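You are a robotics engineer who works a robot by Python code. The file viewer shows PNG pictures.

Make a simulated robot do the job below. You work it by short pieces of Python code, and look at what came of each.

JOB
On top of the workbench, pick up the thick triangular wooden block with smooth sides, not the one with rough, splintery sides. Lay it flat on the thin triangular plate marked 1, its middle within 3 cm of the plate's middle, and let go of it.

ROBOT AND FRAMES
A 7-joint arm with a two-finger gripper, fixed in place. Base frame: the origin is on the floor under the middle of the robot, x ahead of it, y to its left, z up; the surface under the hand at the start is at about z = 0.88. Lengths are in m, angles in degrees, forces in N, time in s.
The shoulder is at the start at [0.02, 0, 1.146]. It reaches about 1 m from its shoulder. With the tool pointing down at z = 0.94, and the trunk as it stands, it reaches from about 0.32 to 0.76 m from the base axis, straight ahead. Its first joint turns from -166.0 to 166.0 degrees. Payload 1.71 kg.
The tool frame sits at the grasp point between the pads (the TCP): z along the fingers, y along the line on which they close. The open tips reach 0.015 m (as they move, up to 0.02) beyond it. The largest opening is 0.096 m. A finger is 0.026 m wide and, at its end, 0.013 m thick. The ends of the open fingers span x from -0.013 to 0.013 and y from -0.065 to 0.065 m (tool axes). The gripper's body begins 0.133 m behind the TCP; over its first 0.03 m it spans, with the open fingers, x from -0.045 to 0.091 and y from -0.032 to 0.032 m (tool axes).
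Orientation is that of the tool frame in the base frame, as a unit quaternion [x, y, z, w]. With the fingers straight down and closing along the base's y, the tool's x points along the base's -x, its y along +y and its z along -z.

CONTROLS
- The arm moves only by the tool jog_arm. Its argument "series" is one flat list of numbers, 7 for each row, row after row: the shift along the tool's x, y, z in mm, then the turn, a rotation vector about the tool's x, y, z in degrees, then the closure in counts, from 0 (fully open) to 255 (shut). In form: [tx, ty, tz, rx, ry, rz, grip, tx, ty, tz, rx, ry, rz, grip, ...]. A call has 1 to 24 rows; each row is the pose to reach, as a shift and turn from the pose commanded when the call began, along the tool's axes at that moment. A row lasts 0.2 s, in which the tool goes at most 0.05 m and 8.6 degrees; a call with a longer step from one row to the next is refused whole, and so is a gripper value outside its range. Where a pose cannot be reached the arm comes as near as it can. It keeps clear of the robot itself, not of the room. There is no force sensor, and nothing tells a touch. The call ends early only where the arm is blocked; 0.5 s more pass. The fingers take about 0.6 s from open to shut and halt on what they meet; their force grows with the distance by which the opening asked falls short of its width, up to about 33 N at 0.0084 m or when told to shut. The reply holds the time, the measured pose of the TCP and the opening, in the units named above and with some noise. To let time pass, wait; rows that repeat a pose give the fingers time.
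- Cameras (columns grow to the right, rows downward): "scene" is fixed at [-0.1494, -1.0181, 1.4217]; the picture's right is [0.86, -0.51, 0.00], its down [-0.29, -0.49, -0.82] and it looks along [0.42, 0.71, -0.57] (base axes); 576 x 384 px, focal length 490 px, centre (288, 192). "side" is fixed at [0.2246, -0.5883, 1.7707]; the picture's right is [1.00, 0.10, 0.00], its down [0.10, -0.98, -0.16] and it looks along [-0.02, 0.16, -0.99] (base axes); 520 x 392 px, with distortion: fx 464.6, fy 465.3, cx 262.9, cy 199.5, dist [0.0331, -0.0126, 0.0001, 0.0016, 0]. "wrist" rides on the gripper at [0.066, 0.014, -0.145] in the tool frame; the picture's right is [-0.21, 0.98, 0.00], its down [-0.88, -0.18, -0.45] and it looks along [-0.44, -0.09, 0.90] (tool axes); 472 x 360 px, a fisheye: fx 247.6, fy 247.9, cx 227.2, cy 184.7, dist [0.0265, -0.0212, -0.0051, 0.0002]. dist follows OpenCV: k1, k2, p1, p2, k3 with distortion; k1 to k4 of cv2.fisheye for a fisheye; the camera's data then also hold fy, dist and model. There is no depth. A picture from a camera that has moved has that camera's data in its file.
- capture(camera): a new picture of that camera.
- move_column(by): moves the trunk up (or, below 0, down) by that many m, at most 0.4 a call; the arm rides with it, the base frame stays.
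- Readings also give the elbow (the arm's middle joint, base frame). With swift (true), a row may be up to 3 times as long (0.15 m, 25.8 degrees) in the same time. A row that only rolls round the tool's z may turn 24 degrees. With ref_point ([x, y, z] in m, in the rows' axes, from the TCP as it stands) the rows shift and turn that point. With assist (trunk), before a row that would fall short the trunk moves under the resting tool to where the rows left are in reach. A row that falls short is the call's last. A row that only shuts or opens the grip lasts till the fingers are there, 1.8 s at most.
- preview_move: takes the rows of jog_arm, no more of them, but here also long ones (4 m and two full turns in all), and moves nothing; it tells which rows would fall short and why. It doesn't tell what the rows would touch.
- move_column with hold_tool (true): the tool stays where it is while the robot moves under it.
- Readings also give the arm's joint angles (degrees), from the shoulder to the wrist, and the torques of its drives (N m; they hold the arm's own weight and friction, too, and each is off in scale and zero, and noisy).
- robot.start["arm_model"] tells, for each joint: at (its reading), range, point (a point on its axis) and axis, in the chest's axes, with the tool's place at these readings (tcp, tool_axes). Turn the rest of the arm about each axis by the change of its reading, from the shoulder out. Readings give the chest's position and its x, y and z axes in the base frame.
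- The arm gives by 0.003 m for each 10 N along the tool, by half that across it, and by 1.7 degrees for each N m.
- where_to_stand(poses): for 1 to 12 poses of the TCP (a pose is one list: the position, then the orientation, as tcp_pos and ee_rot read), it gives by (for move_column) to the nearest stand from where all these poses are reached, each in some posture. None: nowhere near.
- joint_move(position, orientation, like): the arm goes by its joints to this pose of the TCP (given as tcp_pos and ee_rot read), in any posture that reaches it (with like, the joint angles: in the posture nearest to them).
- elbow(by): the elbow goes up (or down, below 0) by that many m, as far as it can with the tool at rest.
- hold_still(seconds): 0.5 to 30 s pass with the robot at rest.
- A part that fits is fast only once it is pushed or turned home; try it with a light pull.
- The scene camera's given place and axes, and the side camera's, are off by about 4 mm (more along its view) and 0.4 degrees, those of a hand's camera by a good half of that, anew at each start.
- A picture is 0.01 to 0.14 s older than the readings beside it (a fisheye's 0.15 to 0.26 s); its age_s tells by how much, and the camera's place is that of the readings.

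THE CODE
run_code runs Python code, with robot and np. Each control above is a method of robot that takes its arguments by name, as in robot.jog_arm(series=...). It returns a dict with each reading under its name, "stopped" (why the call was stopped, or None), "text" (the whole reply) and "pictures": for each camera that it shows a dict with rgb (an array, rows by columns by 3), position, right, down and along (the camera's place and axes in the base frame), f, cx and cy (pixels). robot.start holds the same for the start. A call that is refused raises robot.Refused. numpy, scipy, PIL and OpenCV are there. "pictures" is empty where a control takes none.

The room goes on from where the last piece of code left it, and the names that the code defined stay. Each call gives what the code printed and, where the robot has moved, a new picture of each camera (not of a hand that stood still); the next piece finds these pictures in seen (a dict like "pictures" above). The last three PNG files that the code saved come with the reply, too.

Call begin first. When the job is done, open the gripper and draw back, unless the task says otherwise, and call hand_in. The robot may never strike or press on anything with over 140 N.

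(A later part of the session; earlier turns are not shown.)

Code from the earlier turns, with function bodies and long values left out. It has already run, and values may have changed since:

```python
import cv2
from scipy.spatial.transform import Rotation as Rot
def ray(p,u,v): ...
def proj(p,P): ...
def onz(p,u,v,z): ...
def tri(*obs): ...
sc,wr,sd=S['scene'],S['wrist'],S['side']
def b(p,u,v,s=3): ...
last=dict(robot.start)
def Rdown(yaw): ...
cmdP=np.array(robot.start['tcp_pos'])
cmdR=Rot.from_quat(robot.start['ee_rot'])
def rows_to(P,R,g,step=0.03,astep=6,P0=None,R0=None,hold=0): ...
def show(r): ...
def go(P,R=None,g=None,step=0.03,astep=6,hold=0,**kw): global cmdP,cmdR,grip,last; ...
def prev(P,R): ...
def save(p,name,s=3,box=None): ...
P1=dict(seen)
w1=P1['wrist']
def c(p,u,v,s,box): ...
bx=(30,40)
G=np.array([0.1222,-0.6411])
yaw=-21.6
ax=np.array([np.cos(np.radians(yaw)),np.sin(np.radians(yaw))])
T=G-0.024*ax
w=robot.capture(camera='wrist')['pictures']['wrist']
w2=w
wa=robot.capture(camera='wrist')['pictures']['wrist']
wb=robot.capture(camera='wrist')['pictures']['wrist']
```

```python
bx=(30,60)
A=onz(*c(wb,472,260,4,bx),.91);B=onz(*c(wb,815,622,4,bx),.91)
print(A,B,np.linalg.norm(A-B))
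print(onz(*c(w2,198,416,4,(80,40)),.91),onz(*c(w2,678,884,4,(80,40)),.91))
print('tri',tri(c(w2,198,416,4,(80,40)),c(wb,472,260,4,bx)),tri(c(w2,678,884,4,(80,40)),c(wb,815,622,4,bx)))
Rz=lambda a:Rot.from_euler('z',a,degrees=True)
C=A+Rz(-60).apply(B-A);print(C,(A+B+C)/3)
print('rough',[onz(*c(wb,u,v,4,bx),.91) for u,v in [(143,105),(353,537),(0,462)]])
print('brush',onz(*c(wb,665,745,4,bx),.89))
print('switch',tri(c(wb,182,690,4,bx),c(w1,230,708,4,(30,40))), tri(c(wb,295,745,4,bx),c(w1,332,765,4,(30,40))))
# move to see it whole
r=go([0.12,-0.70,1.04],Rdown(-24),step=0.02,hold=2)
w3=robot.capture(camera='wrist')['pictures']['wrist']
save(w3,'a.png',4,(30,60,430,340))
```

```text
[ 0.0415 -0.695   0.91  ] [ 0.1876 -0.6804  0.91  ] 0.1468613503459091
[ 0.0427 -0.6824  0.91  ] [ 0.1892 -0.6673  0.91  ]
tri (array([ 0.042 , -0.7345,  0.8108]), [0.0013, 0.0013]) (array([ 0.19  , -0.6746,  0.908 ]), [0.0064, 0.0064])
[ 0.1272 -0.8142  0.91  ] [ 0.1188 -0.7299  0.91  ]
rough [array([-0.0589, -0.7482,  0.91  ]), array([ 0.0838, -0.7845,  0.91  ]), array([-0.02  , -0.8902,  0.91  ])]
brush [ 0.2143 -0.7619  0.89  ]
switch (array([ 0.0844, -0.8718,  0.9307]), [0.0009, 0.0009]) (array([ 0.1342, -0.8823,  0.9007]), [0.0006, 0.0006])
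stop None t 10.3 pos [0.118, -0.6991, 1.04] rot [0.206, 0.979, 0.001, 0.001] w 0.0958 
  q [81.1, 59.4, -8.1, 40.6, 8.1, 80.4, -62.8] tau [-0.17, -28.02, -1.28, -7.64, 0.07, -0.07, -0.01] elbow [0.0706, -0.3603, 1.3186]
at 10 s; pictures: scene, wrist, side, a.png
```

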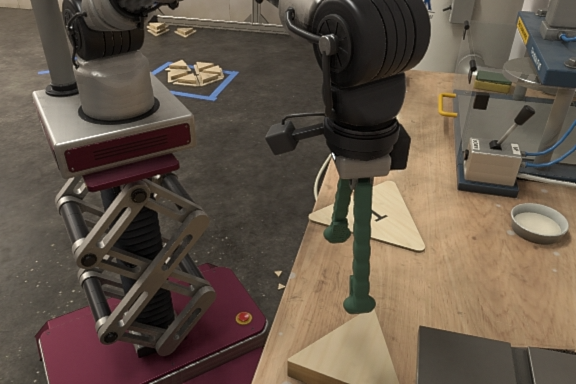

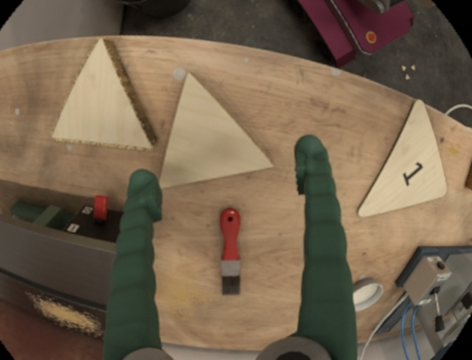

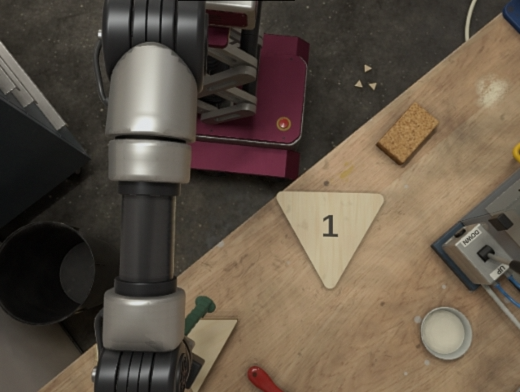

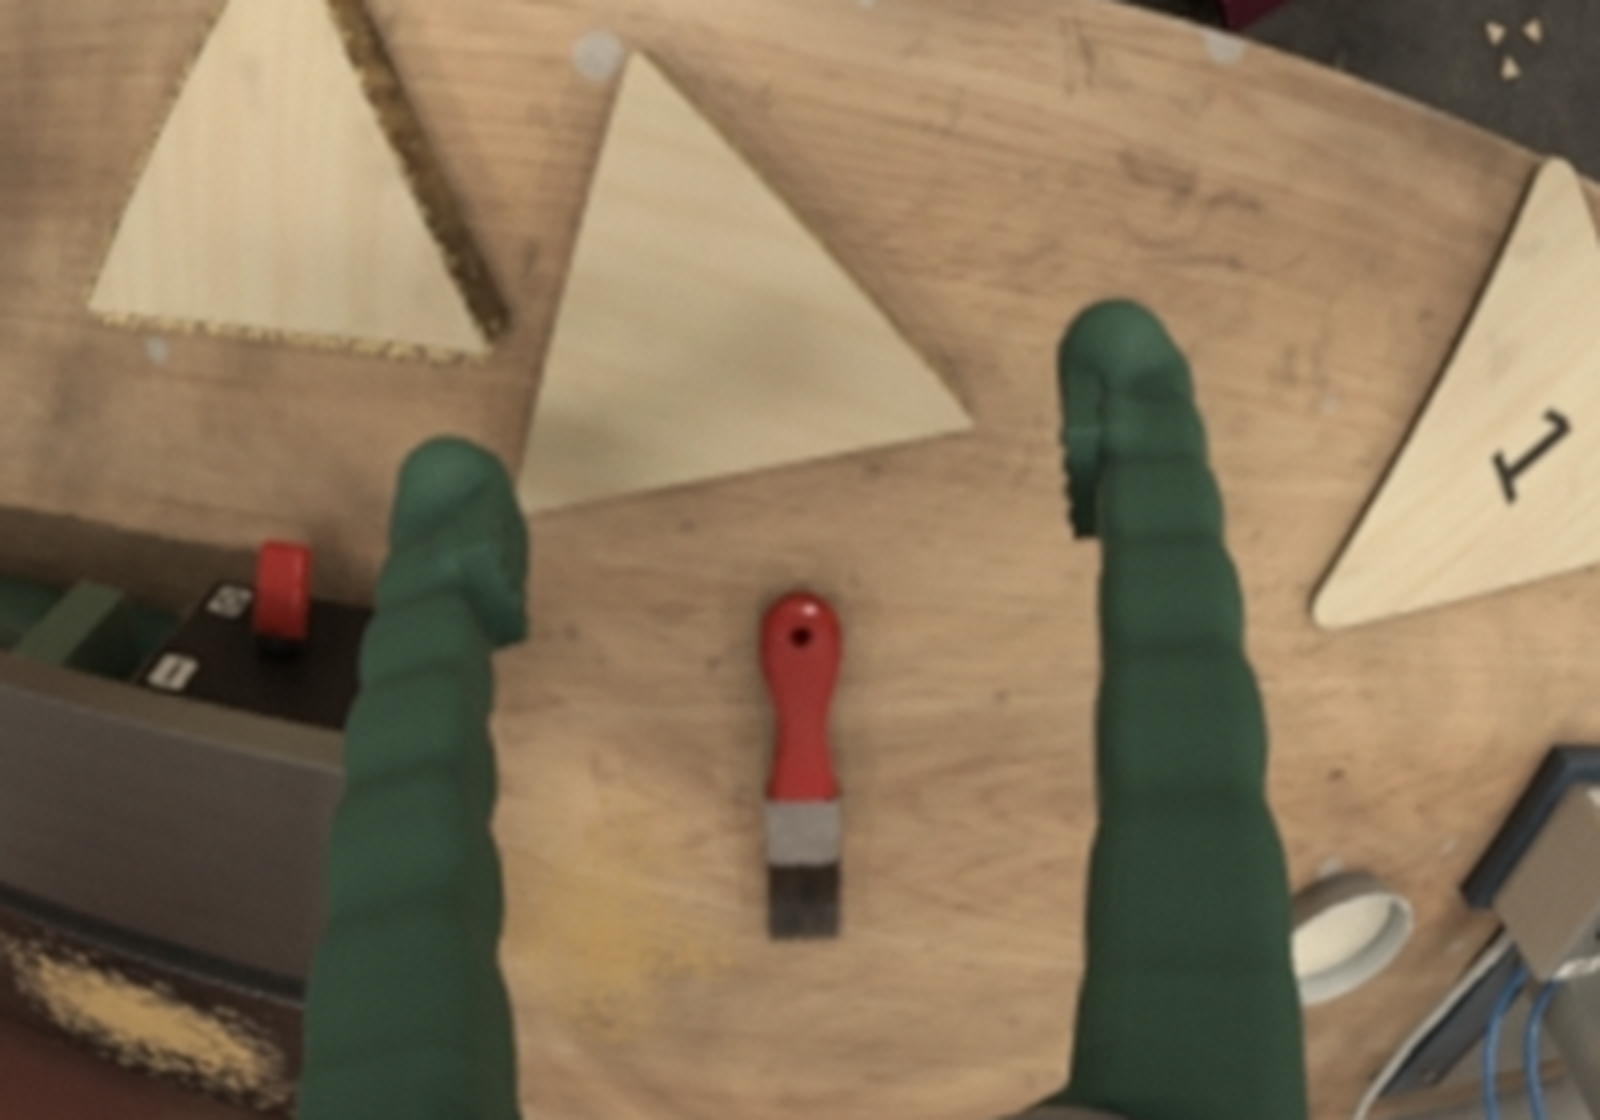

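```python
A=onz(*c(w3,635,46,4,bx),.91);B=onz(*c(w3,976,426,4,bx),.91)
C=A+Rz(-60).apply(B-A);G=(A+B+C)/3;print(A,B,C,G,np.linalg.norm(A-B))
print(proj(w3,C)[0]*4-np.array(bx)*4)
yaw=np.degrees(np.arctan2(*(B-G)[1::-1]));print(yaw)
ax=(B-G)/np.linalg.norm(B-G)
T=G+0.024*ax
prev([T[0],T[1],0.903],Rdown(yaw))
r=go([T[0],T[1],0.99],Rdown(yaw),step=0.02,hold=3)
w4=robot.capture(camera='wrist')['pictures']['wrist']
save(w4,'a.png',4,(30,40,430,320))
```

```text
[ 0.0383 -0.6933  0.91  ] [ 0.1851 -0.6789  0.91  ] [ 0.1241 -0.8132  0.91  ] [ 0.1158 -0.7285  0.91  ] 0.14746994699388305
[510.1064 511.0215]
35.59243108703411
every row is in reach
stop None t 13.5 pos [0.1334, -0.713, 0.9895] rot [-0.306, 0.952, 0.001, 0.001] w 0.0958 
  q [83.1, 65.0, 1.8, 36.9, -0.6, 78.2, -117.8] tau [0.02, -29.06, -0.12, -8.46, -0.07, -0.15, -0.03] elbow [0.0682, -0.3757, 1.2818]
at 14 s; pictures: scene, wrist, side, a.png
```

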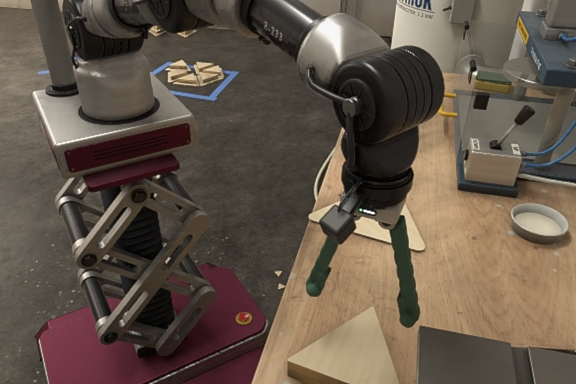

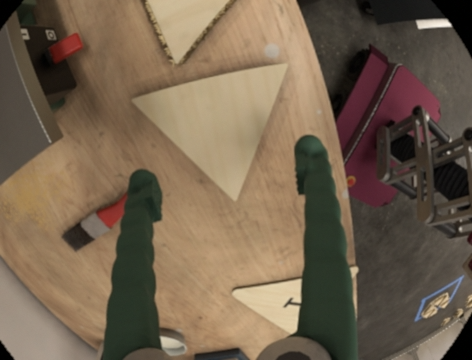

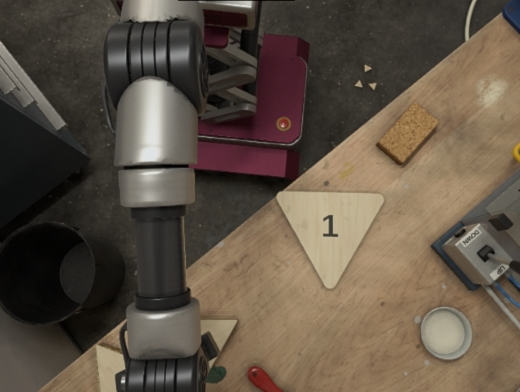

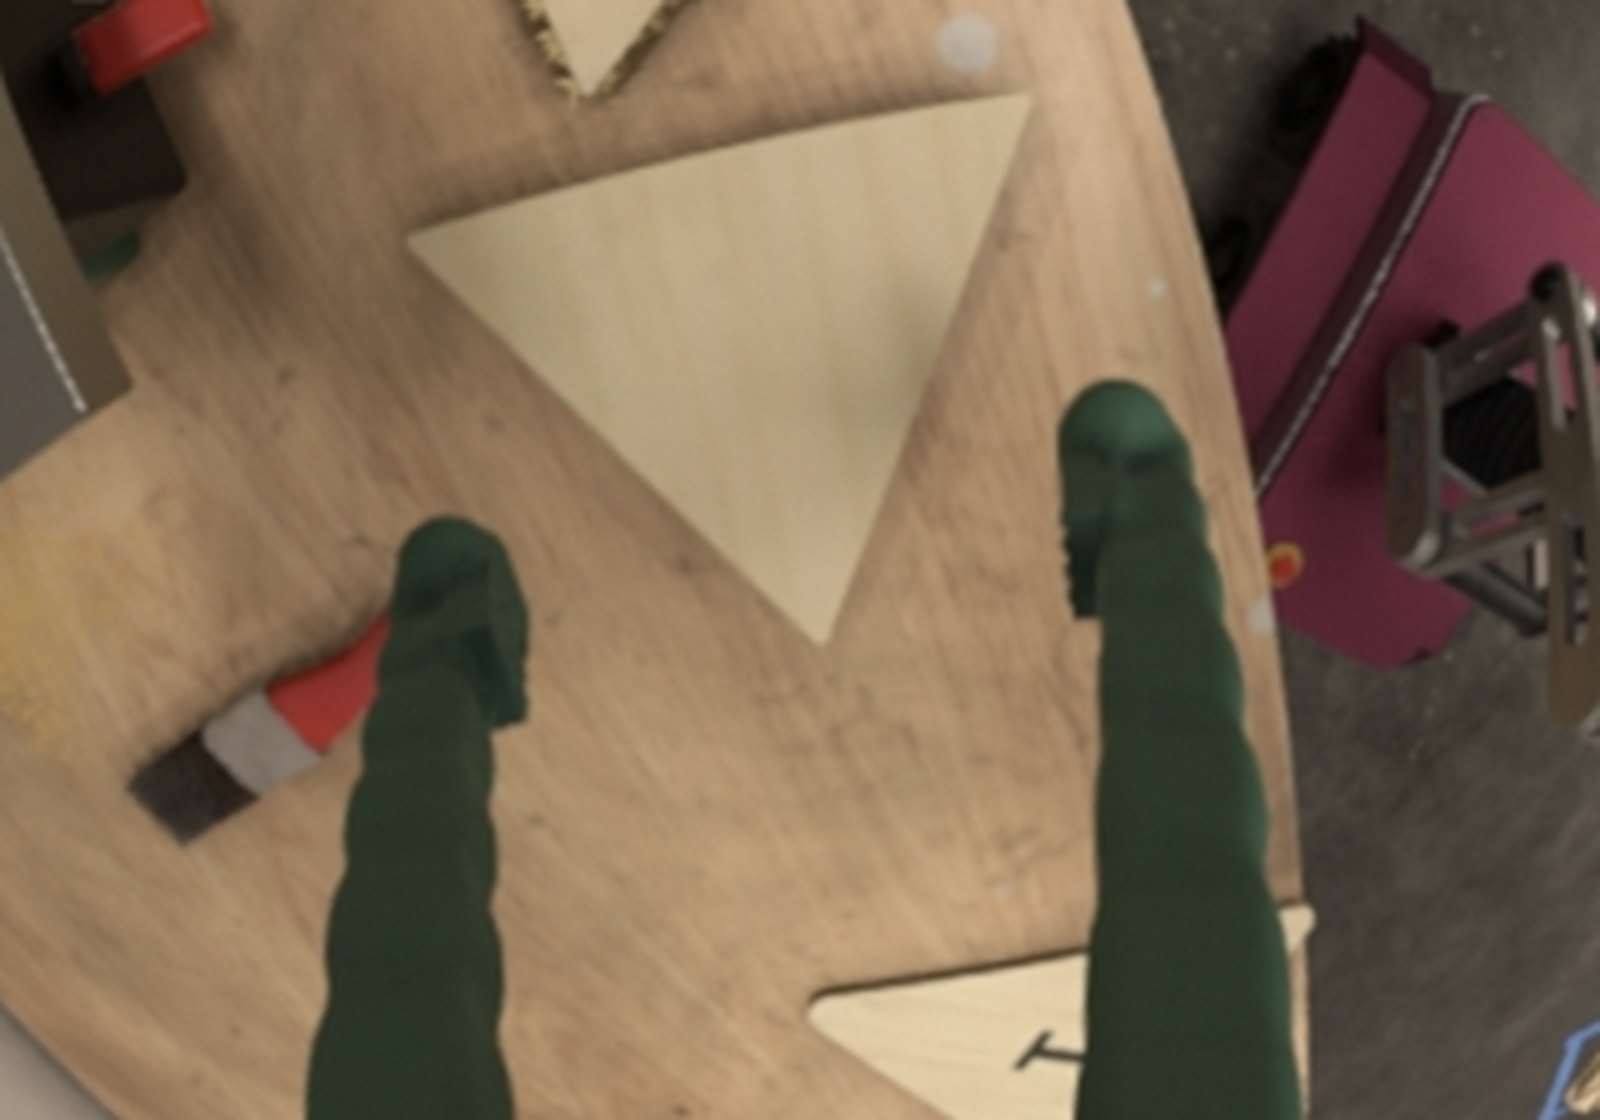

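```python
bx4=(30,40)
A4,B4,C4=[onz(*c(w4,u,v,4,bx4),.91) for u,v in [(1035,90),(824,652),(402,238)]]
G4=(A4+B4+C4)/3;print(A4,B4,C4,G4,[np.linalg.norm(x) for x in (A4-B4,B4-C4,C4-A4)])
print(tri(c(w4,1035,90,4,bx4),c(w3,635,46,4,bx)),tri(c(w4,824,652,4,bx4),c(w3,976,426,4,bx)))
def sync():
    global cmdP,cmdR
    cmdP=np.array(last['tcp_pos']);cmdR=Rot.from_quat(last['ee_rot'])
sync()
G=(G+G4)/2
T=G+0.024*ax
r=go([T[0],T[1],0.937],Rdown(yaw),step=0.015,hold=3)
w5=robot.capture(camera='wrist')['pictures']['wrist']
save(w5,'a.png',4,(60,30,400,280))
```

```text
[ 0.0413 -0.6933  0.91  ] [ 0.1892 -0.6776  0.91  ] [ 0.1282 -0.8129  0.91  ] [ 0.1196 -0.7279  0.91  ] [np.float64(0.14872109384206975), np.float64(0.14844854856436565), np.float64(0.14786824419886543)]
(array([ 0.0397, -0.6932,  0.9089]), [0.0015, 0.0015]) (array([ 0.1844, -0.6789,  0.9155]), [0.0017, 0.0017])
stop None t 15.0 pos [0.1387, -0.7146, 0.9386] rot [-0.306, 0.952, 0.001, 0.001] w 0.0958 
  q [82.8, 68.1, 1.8, 39.0, -0.8, 73.0, -117.4] tau [-0.08, -29.66, 0.16, -8.1, -0.01, -0.06, 0.0] elbow [0.072, -0.3838, 1.2618]
at 15 s; pictures: scene, wrist, side, a.png
```

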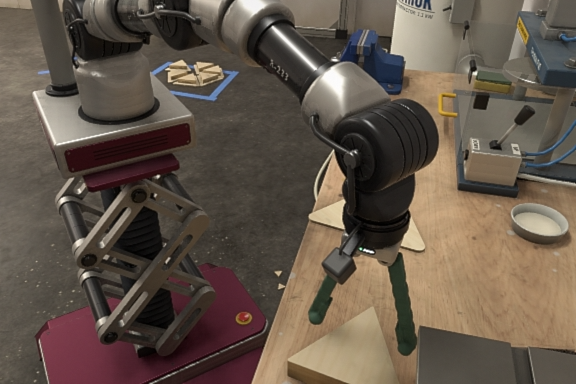

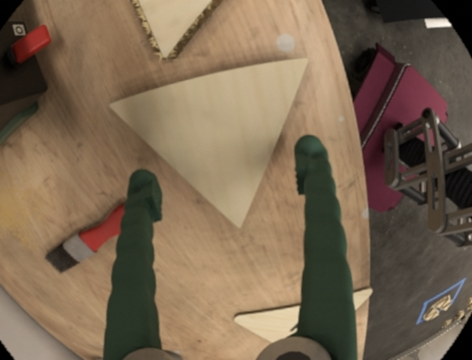

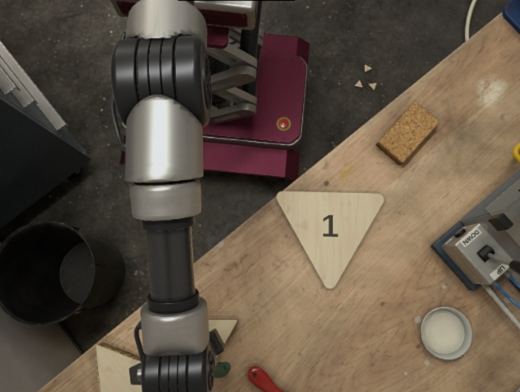

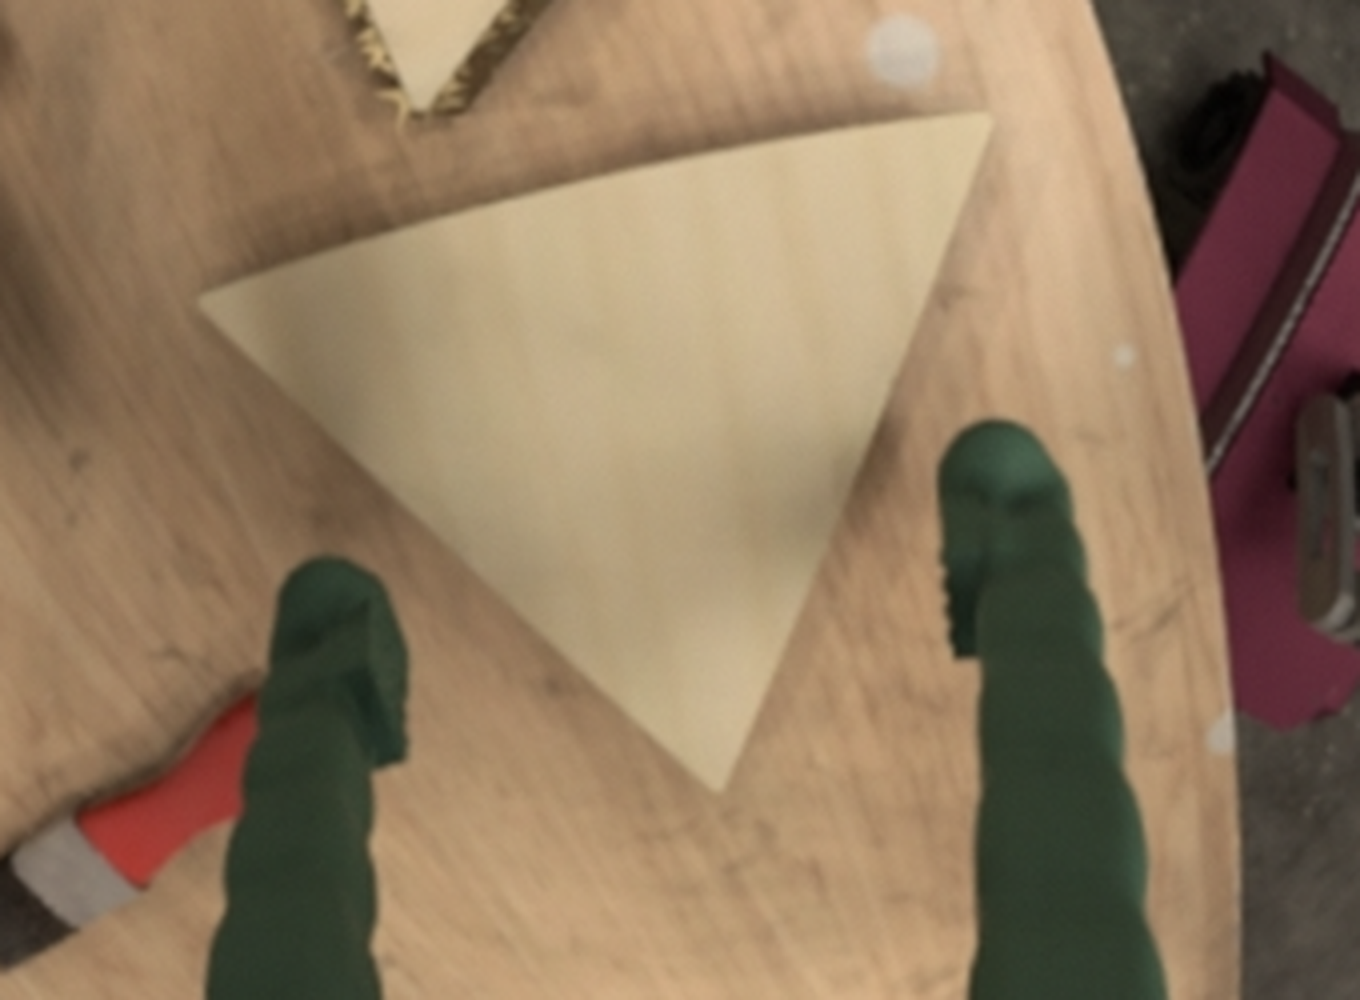

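```python
bx5=(60,30)
V5=np.array([onz(*c(w5,u,v,4,bx5),.91) for u,v in [(995,110),(720,797),(194,298)]]);print(V5,V5.mean(0))
print(cmdR.inv().apply(V5-np.array(last['tcp_pos'])))
r=go([T[0],T[1],0.902],step=0.008,hold=3)
w6=robot.capture(camera='wrist')['pictures']['wrist']
save(w6,'a.png',4,(60,20,400,290))
save(robot.capture(camera='scene')['pictures']['scene'],'b.png',6,(270,260,450,384))
```

```text
[[ 0.0422 -0.6927  0.91  ]
 [ 0.1898 -0.6775  0.91  ]
 [ 0.1289 -0.8126  0.91  ]] [ 0.1203 -0.7276  0.91  ]
[[ 0.0658  0.0739  0.0286]
 [-0.0632  0.0004  0.0286]
 [ 0.065  -0.074   0.0286]]
stop None t 16.7 pos [0.1373, -0.7152, 0.9018] rot [-0.306, 0.952, 0.001, 0.001] w 0.0958 
  q [82.9, 70.2, 1.9, 40.6, -0.9, 69.2, -117.5] tau [0.12, -30.06, -0.07, -7.83, 0.02, -0.04, -0.08] elbow [0.0702, -0.3924, 1.249]
at 17 s; pictures: scene, wrist, side, a.png, b.png
```

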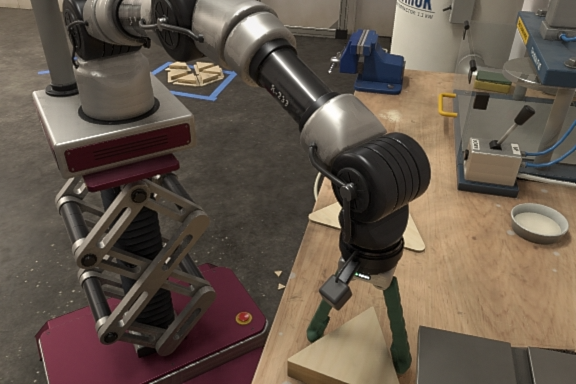

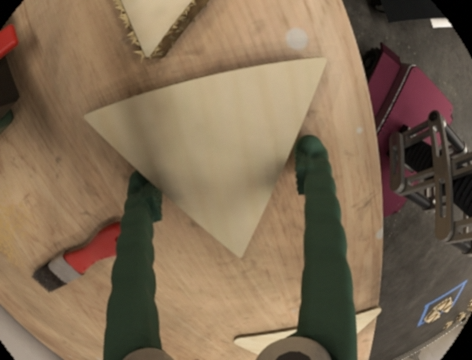

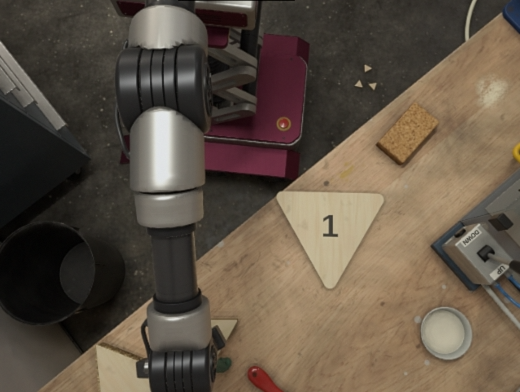

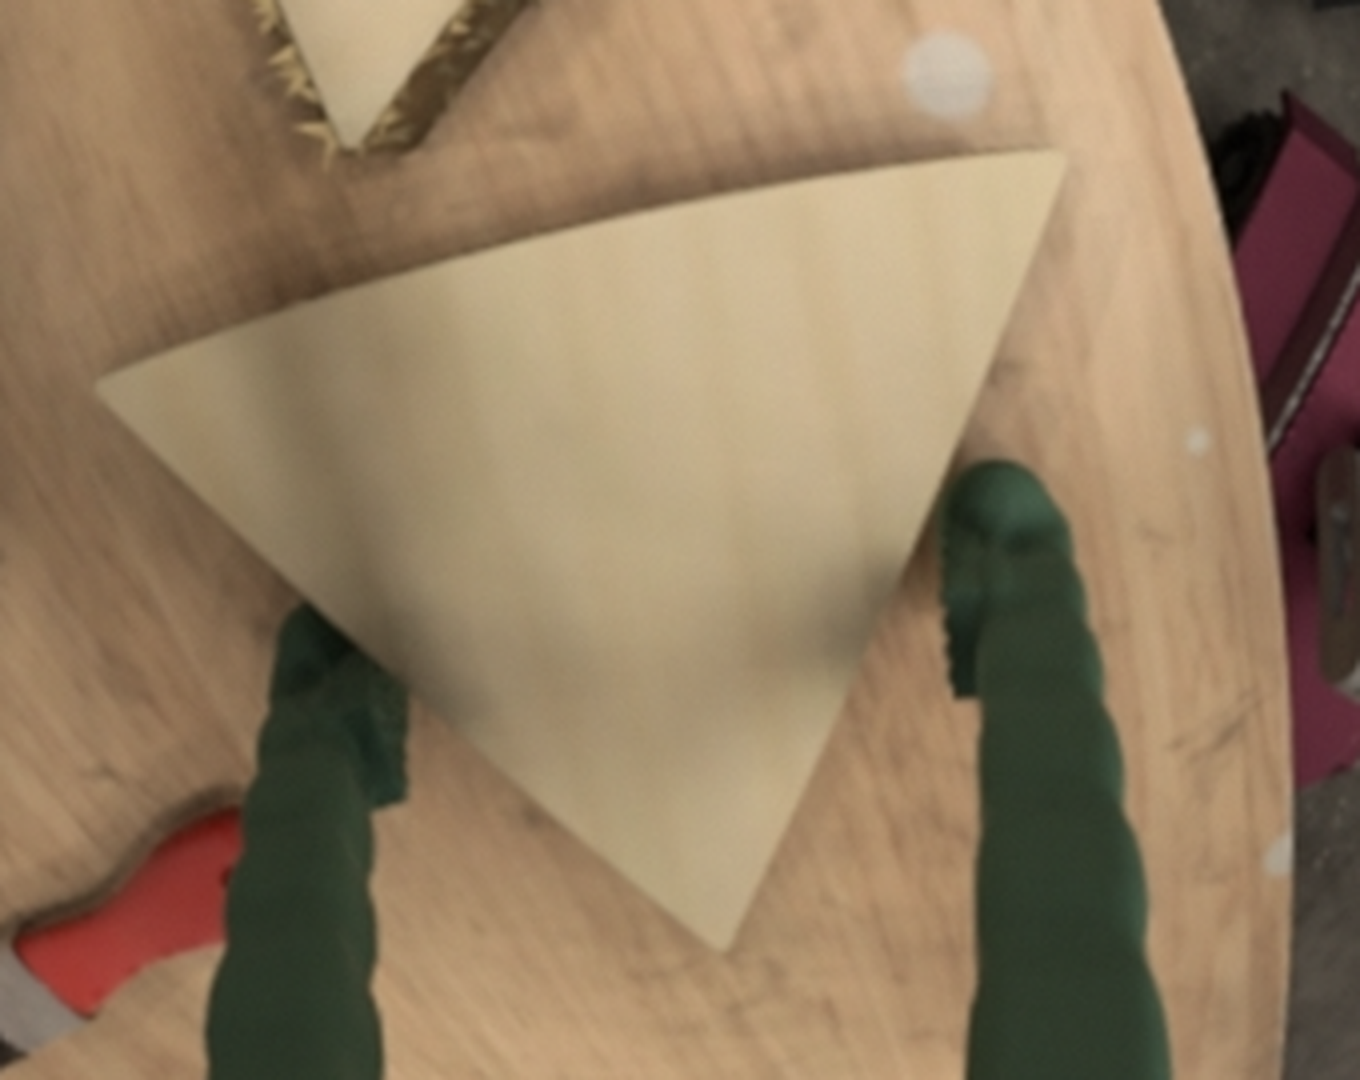

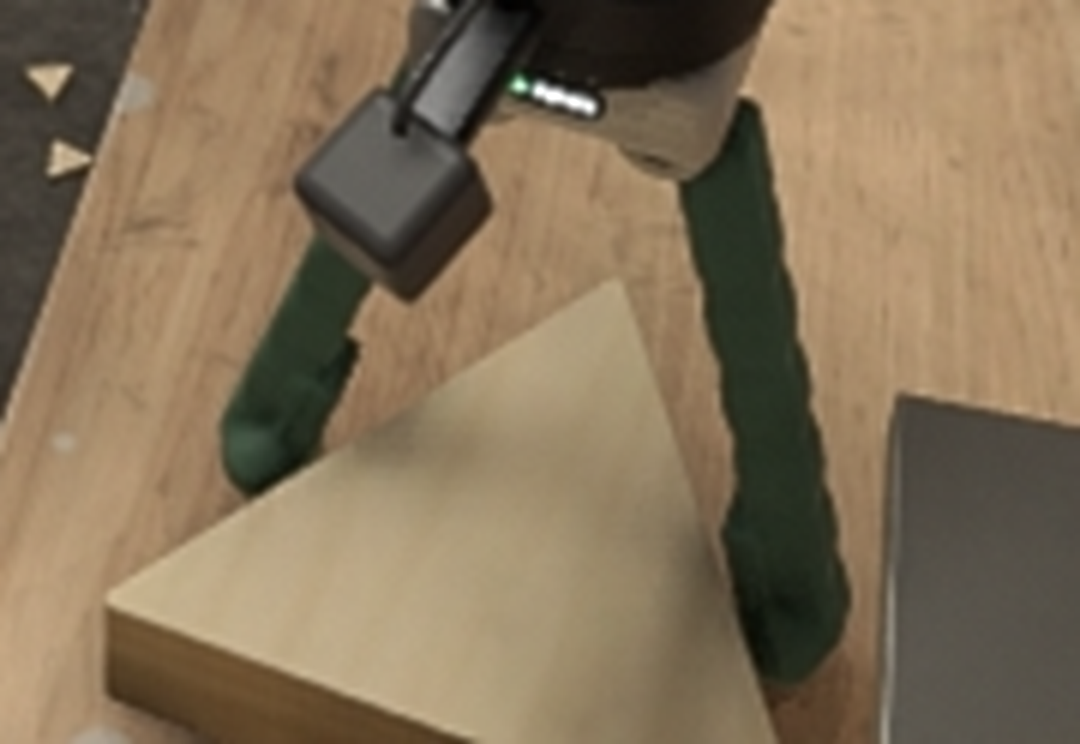

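```python
T=G+0.020*ax
r=go([T[0],T[1],0.902],step=0.004,hold=1)
for g in (14,26,38,50):
    r=go(cmdP,g=g,hold=2)
w7=robot.capture(camera='wrist')['pictures']['wrist']
save(w7,'a.png',4,(60,20,400,290))
```

```text
stop None t 17.5 pos [0.1326, -0.7167, 0.9035] rot [-0.306, 0.952, 0.0, 0.001] w 0.0958 
  q [83.2, 70.8, 1.9, 39.3, -0.9, 69.8, -117.8] tau [1.04, -28.96, -0.93, -7.76, -0.14, 0.03, 0.04] elbow [0.0692, -0.3875, 1.2411]
stop None t 18.3 pos [0.1328, -0.7166, 0.9036] rot [-0.306, 0.952, 0.0, -0.001] w 0.0882 
  q [83.1, 70.6, 1.9, 39.7, -1.0, 69.5, -117.8] tau [0.16, -28.35, -1.14, -7.79, -0.28, 0.24, 0.06] elbow [0.0726, -0.3899, 1.2427]
stop None t 19.1 pos [0.133, -0.7166, 0.9033] rot [-0.306, 0.952, 0.0, -0.002] w 0.0857 
  q [83.0, 70.7, 1.8, 39.6, -1.0, 69.6, -117.7] tau [-0.12, -29.1, -0.57, -7.79, 0.05, -0.16, 0.0] elbow [0.0695, -0.3888, 1.2443]
stop None t 20.6 pos [0.1331, -0.7167, 0.9035] rot [-0.305, 0.952, -0.002, -0.001] w 0.0816 
  q [83.1, 70.3, 1.9, 40.3, -1.0, 69.0, -117.7] tau [-0.01, -29.54, -0.23, -7.58, -0.02, -0.05, 0.03] elbow [0.0672, -0.3891, 1.2436]
stop None t 21.6 pos [0.1329, -0.7164, 0.9031] rot [-0.307, 0.952, -0.002, -0.001] w 0.0768 
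  q [83.1, 70.2, 1.8, 40.6, -1.0, 68.8, -117.7] tau [0.28, -29.5, -0.69, -8.19, -0.17, 0.11, -0.02] elbow [0.0676, -0.3845, 1.2476]
at 22 s; pictures: scene, wrist, side, a.png
```

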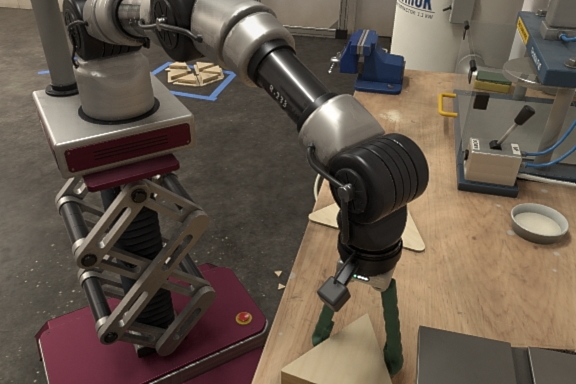

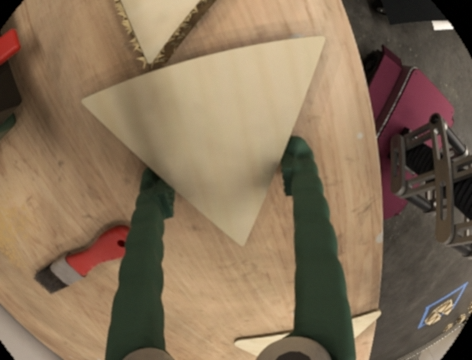

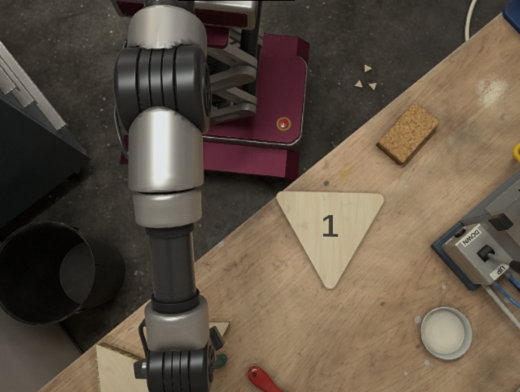

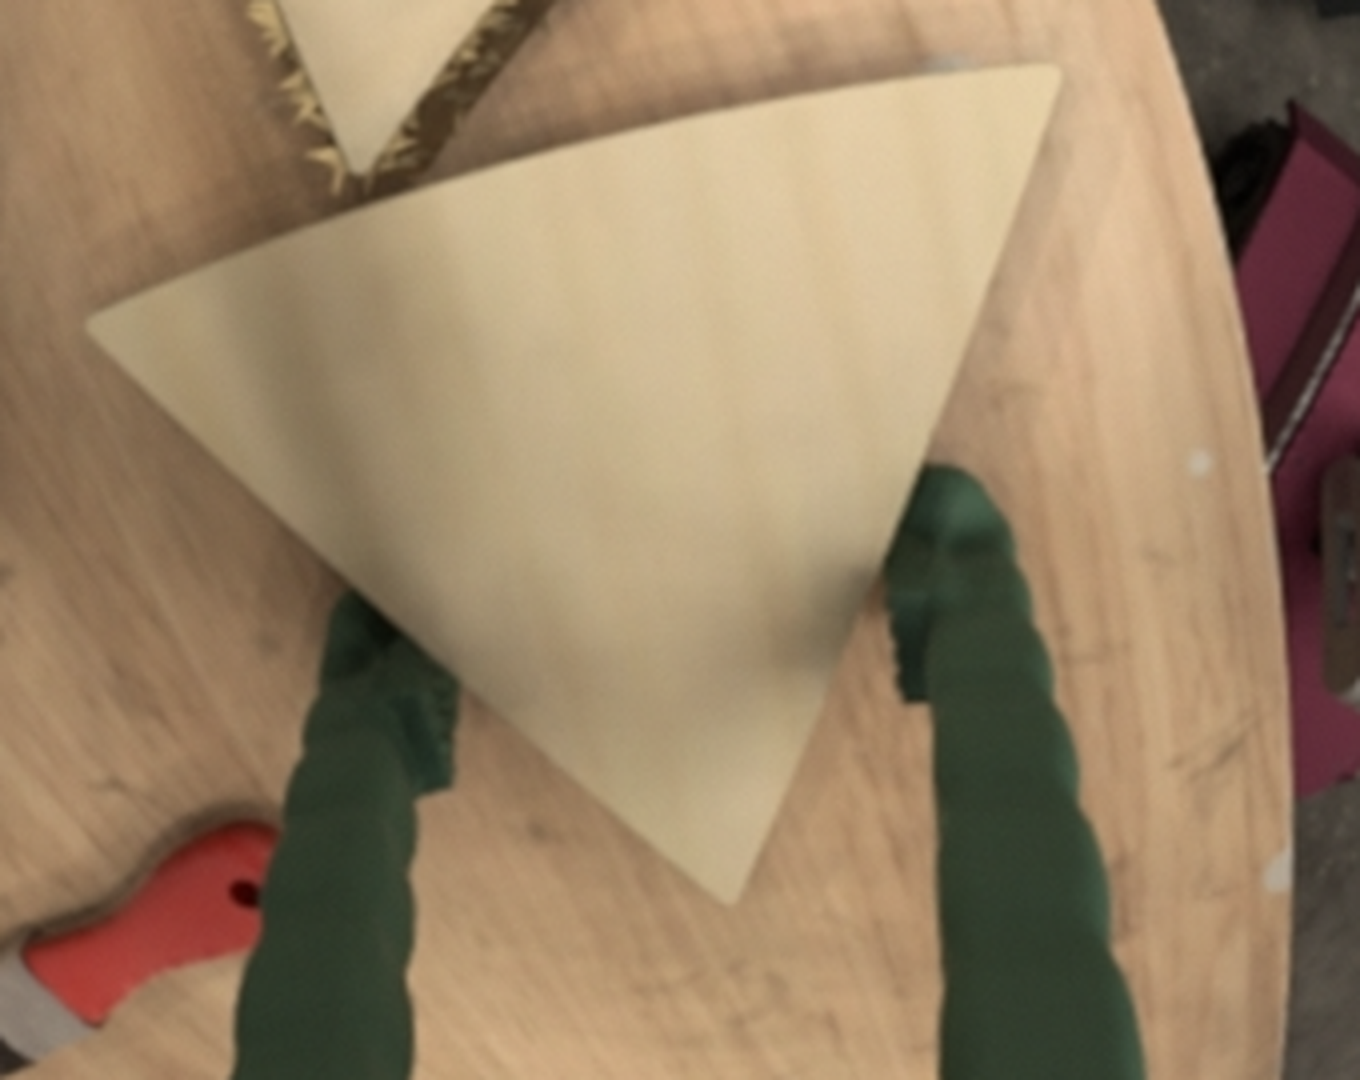

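```python
r=go(cmdP,g=0,hold=2)
r=go([cmdP[0],cmdP[1],0.99],step=0.015,hold=2)
w8=robot.capture(camera='wrist')['pictures']['wrist']
save(w8,'a.png',4,(30,0,430,280))
def Rside(phi,up=1):
    z=np.array([np.cos(np.radians(phi)),np.sin(np.radians(phi)),0]);y=np.array([0,0,up*1.]);x=np.cross(y,z)
    return Rot.from_matrix(np.stack([x,y,z],1))
for up in (1,-1):
  for phi in (-10,-25,-45):
    R=Rside(phi,up);z=R.as_matrix()[:,2]
    ps=[list(np.array(p)-d*z)+list(R.as_quat()) for p in ([0.055,-0.59,0.895],[0.055,-0.59,0.95],[0.225,-0.43,0.95],[0.225,-0.43,0.90]) for d in (0,0.08)]
    print(up,phi,robot.where_to_stand(poses=[[float(x) for x in p] for p in ps])['text'])
```

```text
stop None t 22.6 pos [0.1326, -0.716, 0.9036] rot [-0.307, 0.952, -0.002, -0.002] w 0.0957 
  q [83.0, 70.3, 1.8, 40.5, -1.0, 68.8, -117.7] tau [-0.2, -29.34, -0.1, -8.25, -0.02, 0.04, -0.04] elbow [0.0719, -0.3891, 1.2432]
stop None t 24.3 pos [0.133, -0.7162, 0.9909] rot [-0.307, 0.952, -0.002, -0.002] w 0.0957 
  q [83.1, 65.4, 2.0, 35.8, -1.1, 78.3, -117.7] tau [0.1, -28.79, -0.27, -7.97, -0.01, 0.15, 0.03] elbow [0.0653, -0.3796, 1.2782]
1 -10 by: -0.2
1 -25 by: 0.0
1 -45 by: 0.1
-1 -10 by: -0.2
-1 -25 by: 0.0
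-1 -45 by: 0.1
at 24 s; pictures: scene, wrist, side, a.png
```

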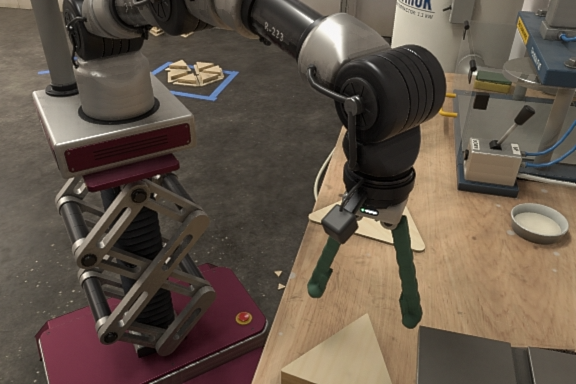

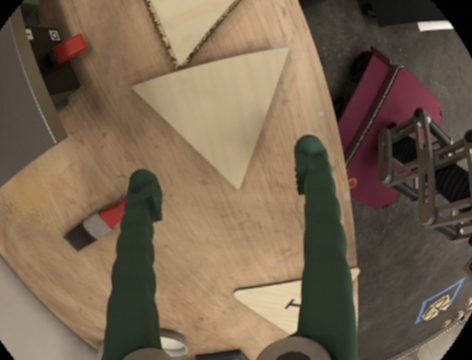

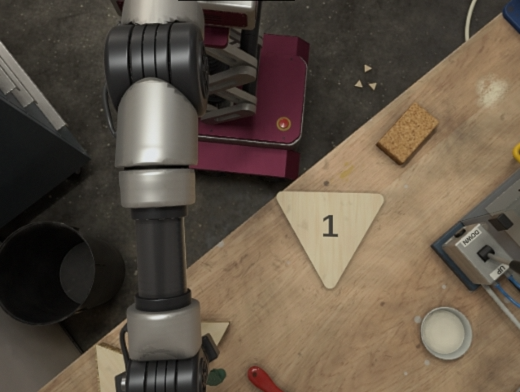

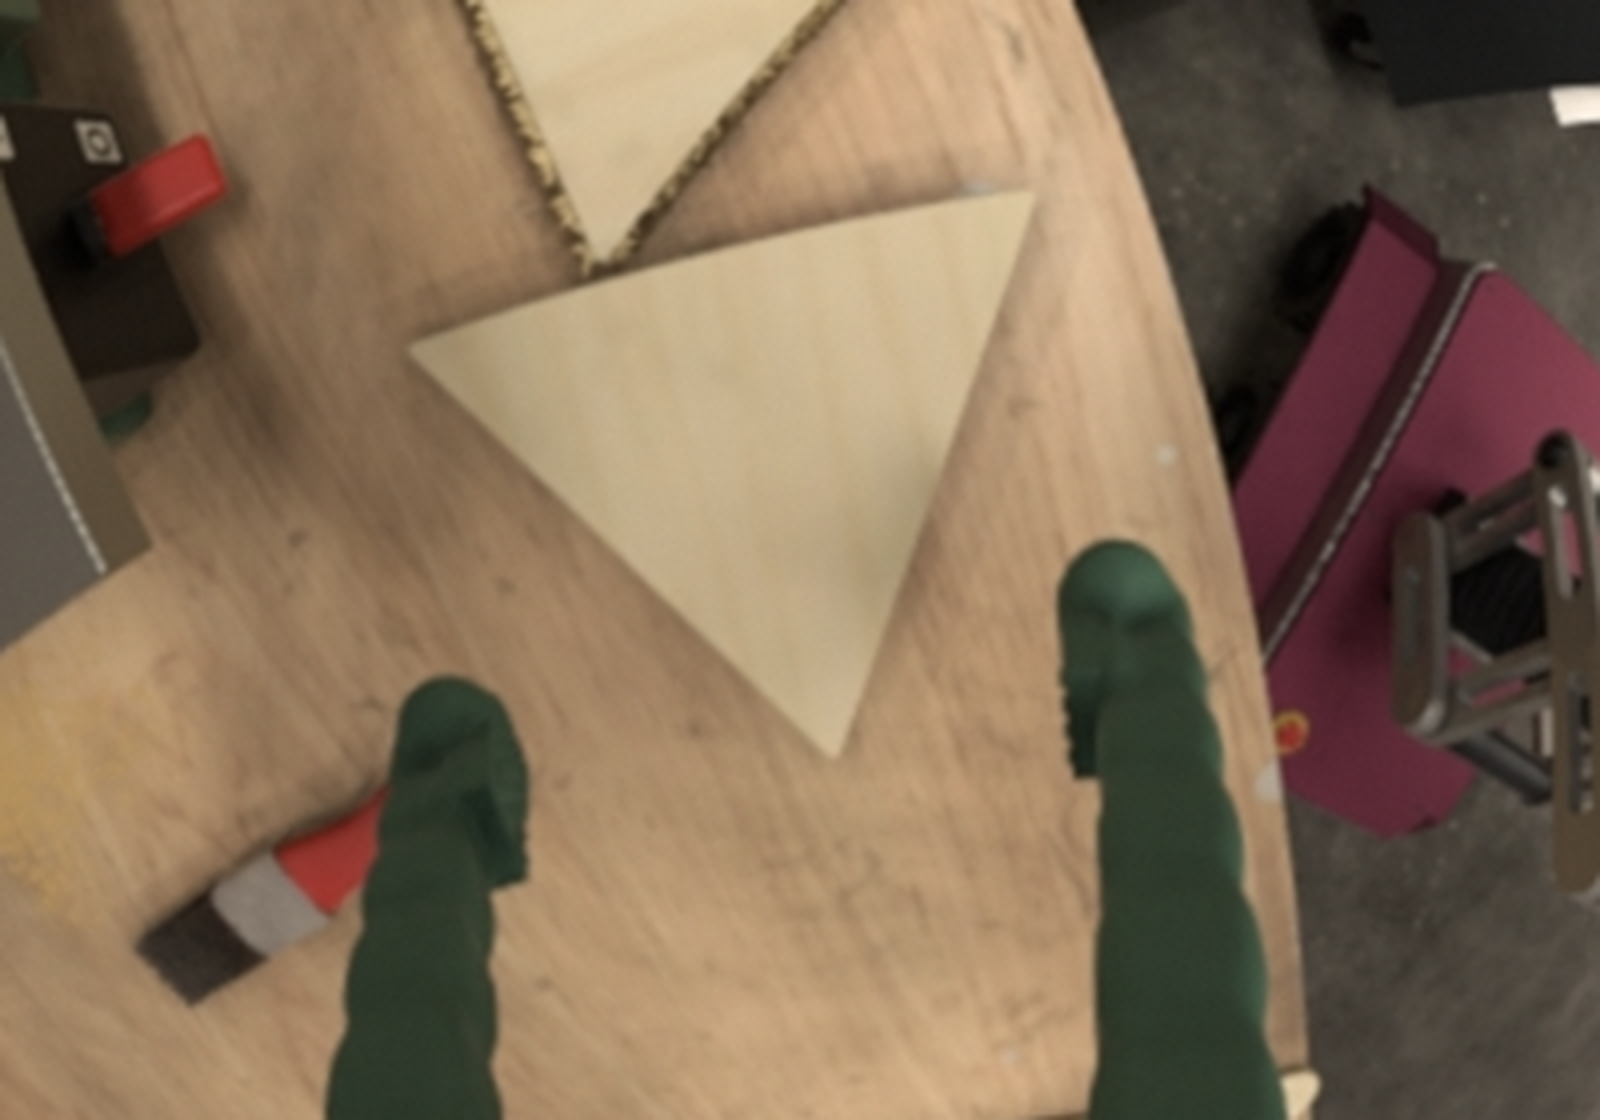

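```python
bx8=(30,0)
V=np.array([onz(*c(w8,u,v,4,bx8),.91) for u,v in [(1037,188),(837,763),(403,348)]]);G=V.mean(0);print(V,G)
RC=onz(*c(w8,603,262,4,bx8),.91);print('rough corner',RC,onz(*c(w8,820,0,4,bx8),.91))
def blockyaw(V):
    G=V.mean(0);a=np.arctan2(V[:,1]-G[1],V[:,0]-G[0]);m=np.angle(np.exp(3j*a).sum())/3
    return np.degrees(m)
by=blockyaw(V);print(by)
yawA=by+120-180
axA=np.array([np.cos(np.radians(yawA)),np.sin(np.radians(yawA)),0])
# earlier: contact at opening 0.0768 with the corner about 0.057 behind the TCP
op=0.062
d=0.057-(0.0768-op)/2/np.tan(np.radians(30))   # corner-to-TCP distance at contact
print(d)
TA=G-0.0855*axA+(d-0.012)*axA
print(TA)
gA=int(round(255*(1-op/0.096)))
sync()
r=go([TA[0],TA[1],0.96],Rdown(yawA),g=gA,step=0.015,hold=3)
w9=robot.capture(camera='wrist')['pictures']['wrist']
save(w9,'a.png',4,(30,40,430,320))
```

```text
[[ 0.0284 -0.7038  0.91  ]
 [ 0.1755 -0.6855  0.91  ]
 [ 0.1178 -0.8224  0.91  ]] [ 0.1072 -0.7372  0.91  ]
rough corner [ 0.0833 -0.7843  0.91  ] [ 0.0094 -0.7645  0.91  ]
37.0764299398281
0.04418282402399031
[ 0.0581 -0.7165  0.91  ]
stop None t 27.5 pos [0.0591, -0.7157, 0.9608] rot [0.2, 0.98, 0.002, 0.002] w 0.0615 
  q [86.4, 65.7, -6.7, 40.8, 7.7, 74.0, -68.1] tau [-0.21, -28.97, -0.58, -7.73, 0.01, -0.05, -0.05] elbow [0.0381, -0.3822, 1.278]
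at 28 s; pictures: scene, wrist, side, a.png
```

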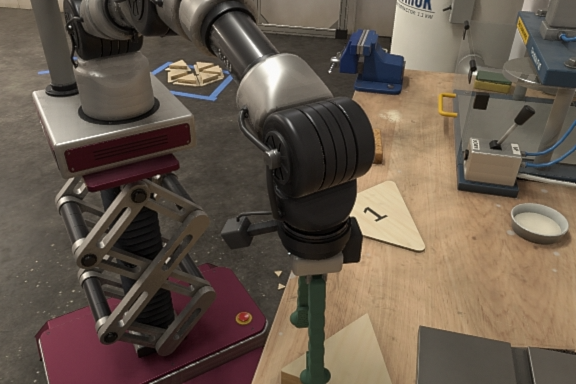

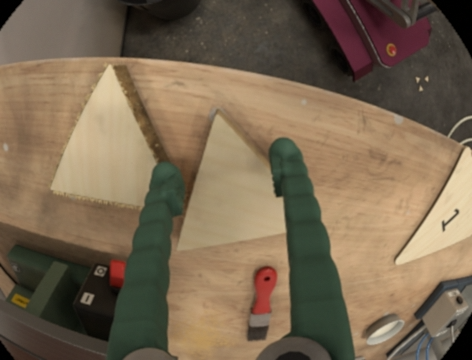

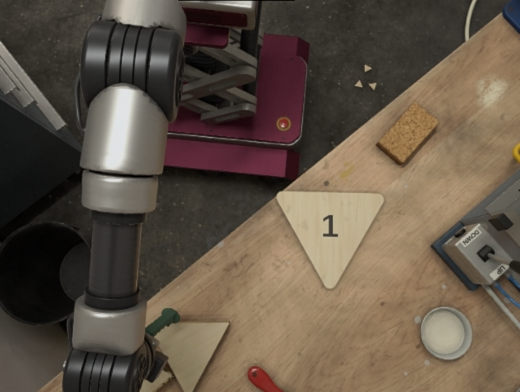

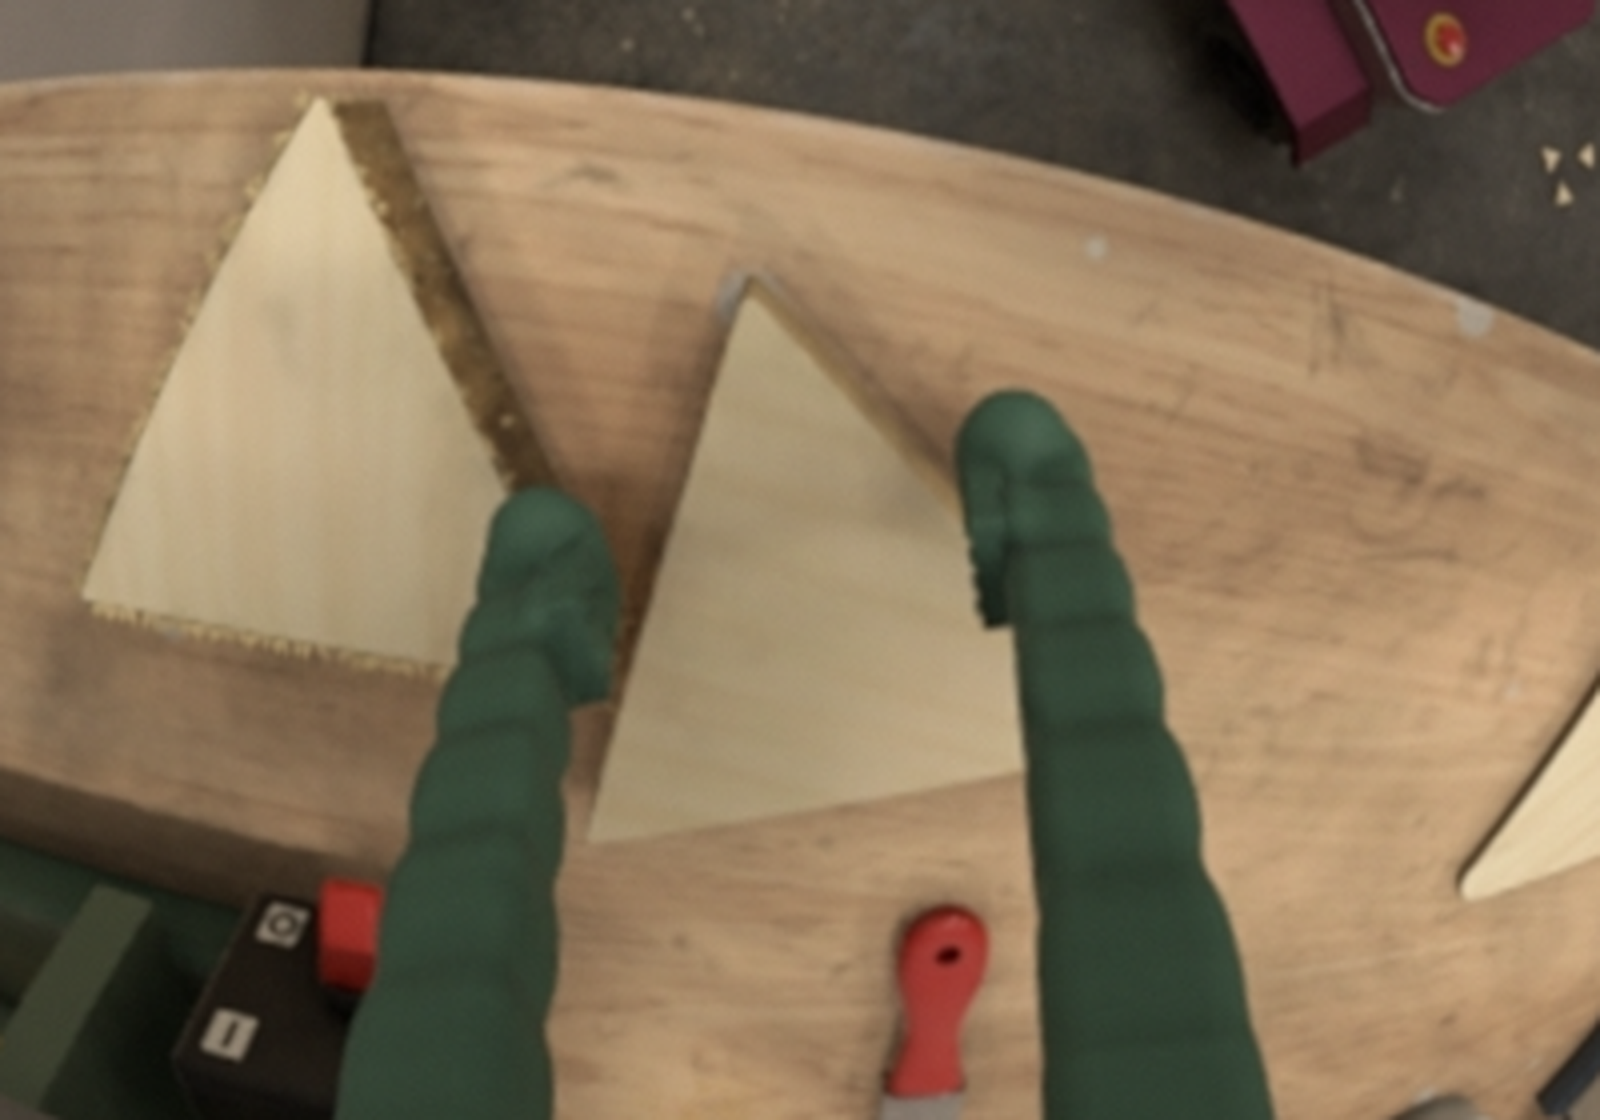

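```python
r=go([TA[0],TA[1],0.904],step=0.008,hold=2)
save(robot.capture(camera='wrist')['pictures']['wrist'],'a.png',3,(30,40,430,320))
p=TA+0.012*axA
r=go([p[0],p[1],0.904],step=0.004,hold=1)
p=p+0.042*np.array([np.cos(np.radians(28)),np.sin(np.radians(28)),0])
r=go([p[0],p[1],0.904],step=0.004,hold=2)
```

```text
stop None t 29.4 pos [0.0585, -0.7147, 0.9038] rot [0.2, 0.98, 0.002, 0.003] w 0.0615 
  q [86.4, 69.4, -6.4, 42.7, 7.7, 68.4, -68.3] tau [-0.29, -29.98, -0.62, -7.44, -0.01, -0.07, 0.06] elbow [0.0405, -0.3889, 1.2516]
stop None t 30.3 pos [0.0702, -0.7225, 0.9026] rot [0.2, 0.98, 0.002, 0.002] w 0.0622 
  q [85.7, 71.2, -6.4, 38.8, 7.7, 70.6, -67.2] tau [-0.25, -29.39, -0.7, -7.32, 0.2, -0.24, 0.04] elbow [0.0489, -0.392, 1.2389]
stop None t 33.0 pos [0.1072, -0.7022, 0.904] rot [0.202, 0.979, 0.002, 0.002] w 0.0622 
  q [82.2, 66.4, -6.3, 49.1, 7.8, 64.9, -64.8] tau [0.02, -28.01, -0.77, -7.77, 0.18, 0.12, -0.1] elbow [0.067, -0.3791, 1.2711]
at 33 s; pictures: scene, wrist, side, a.png
```

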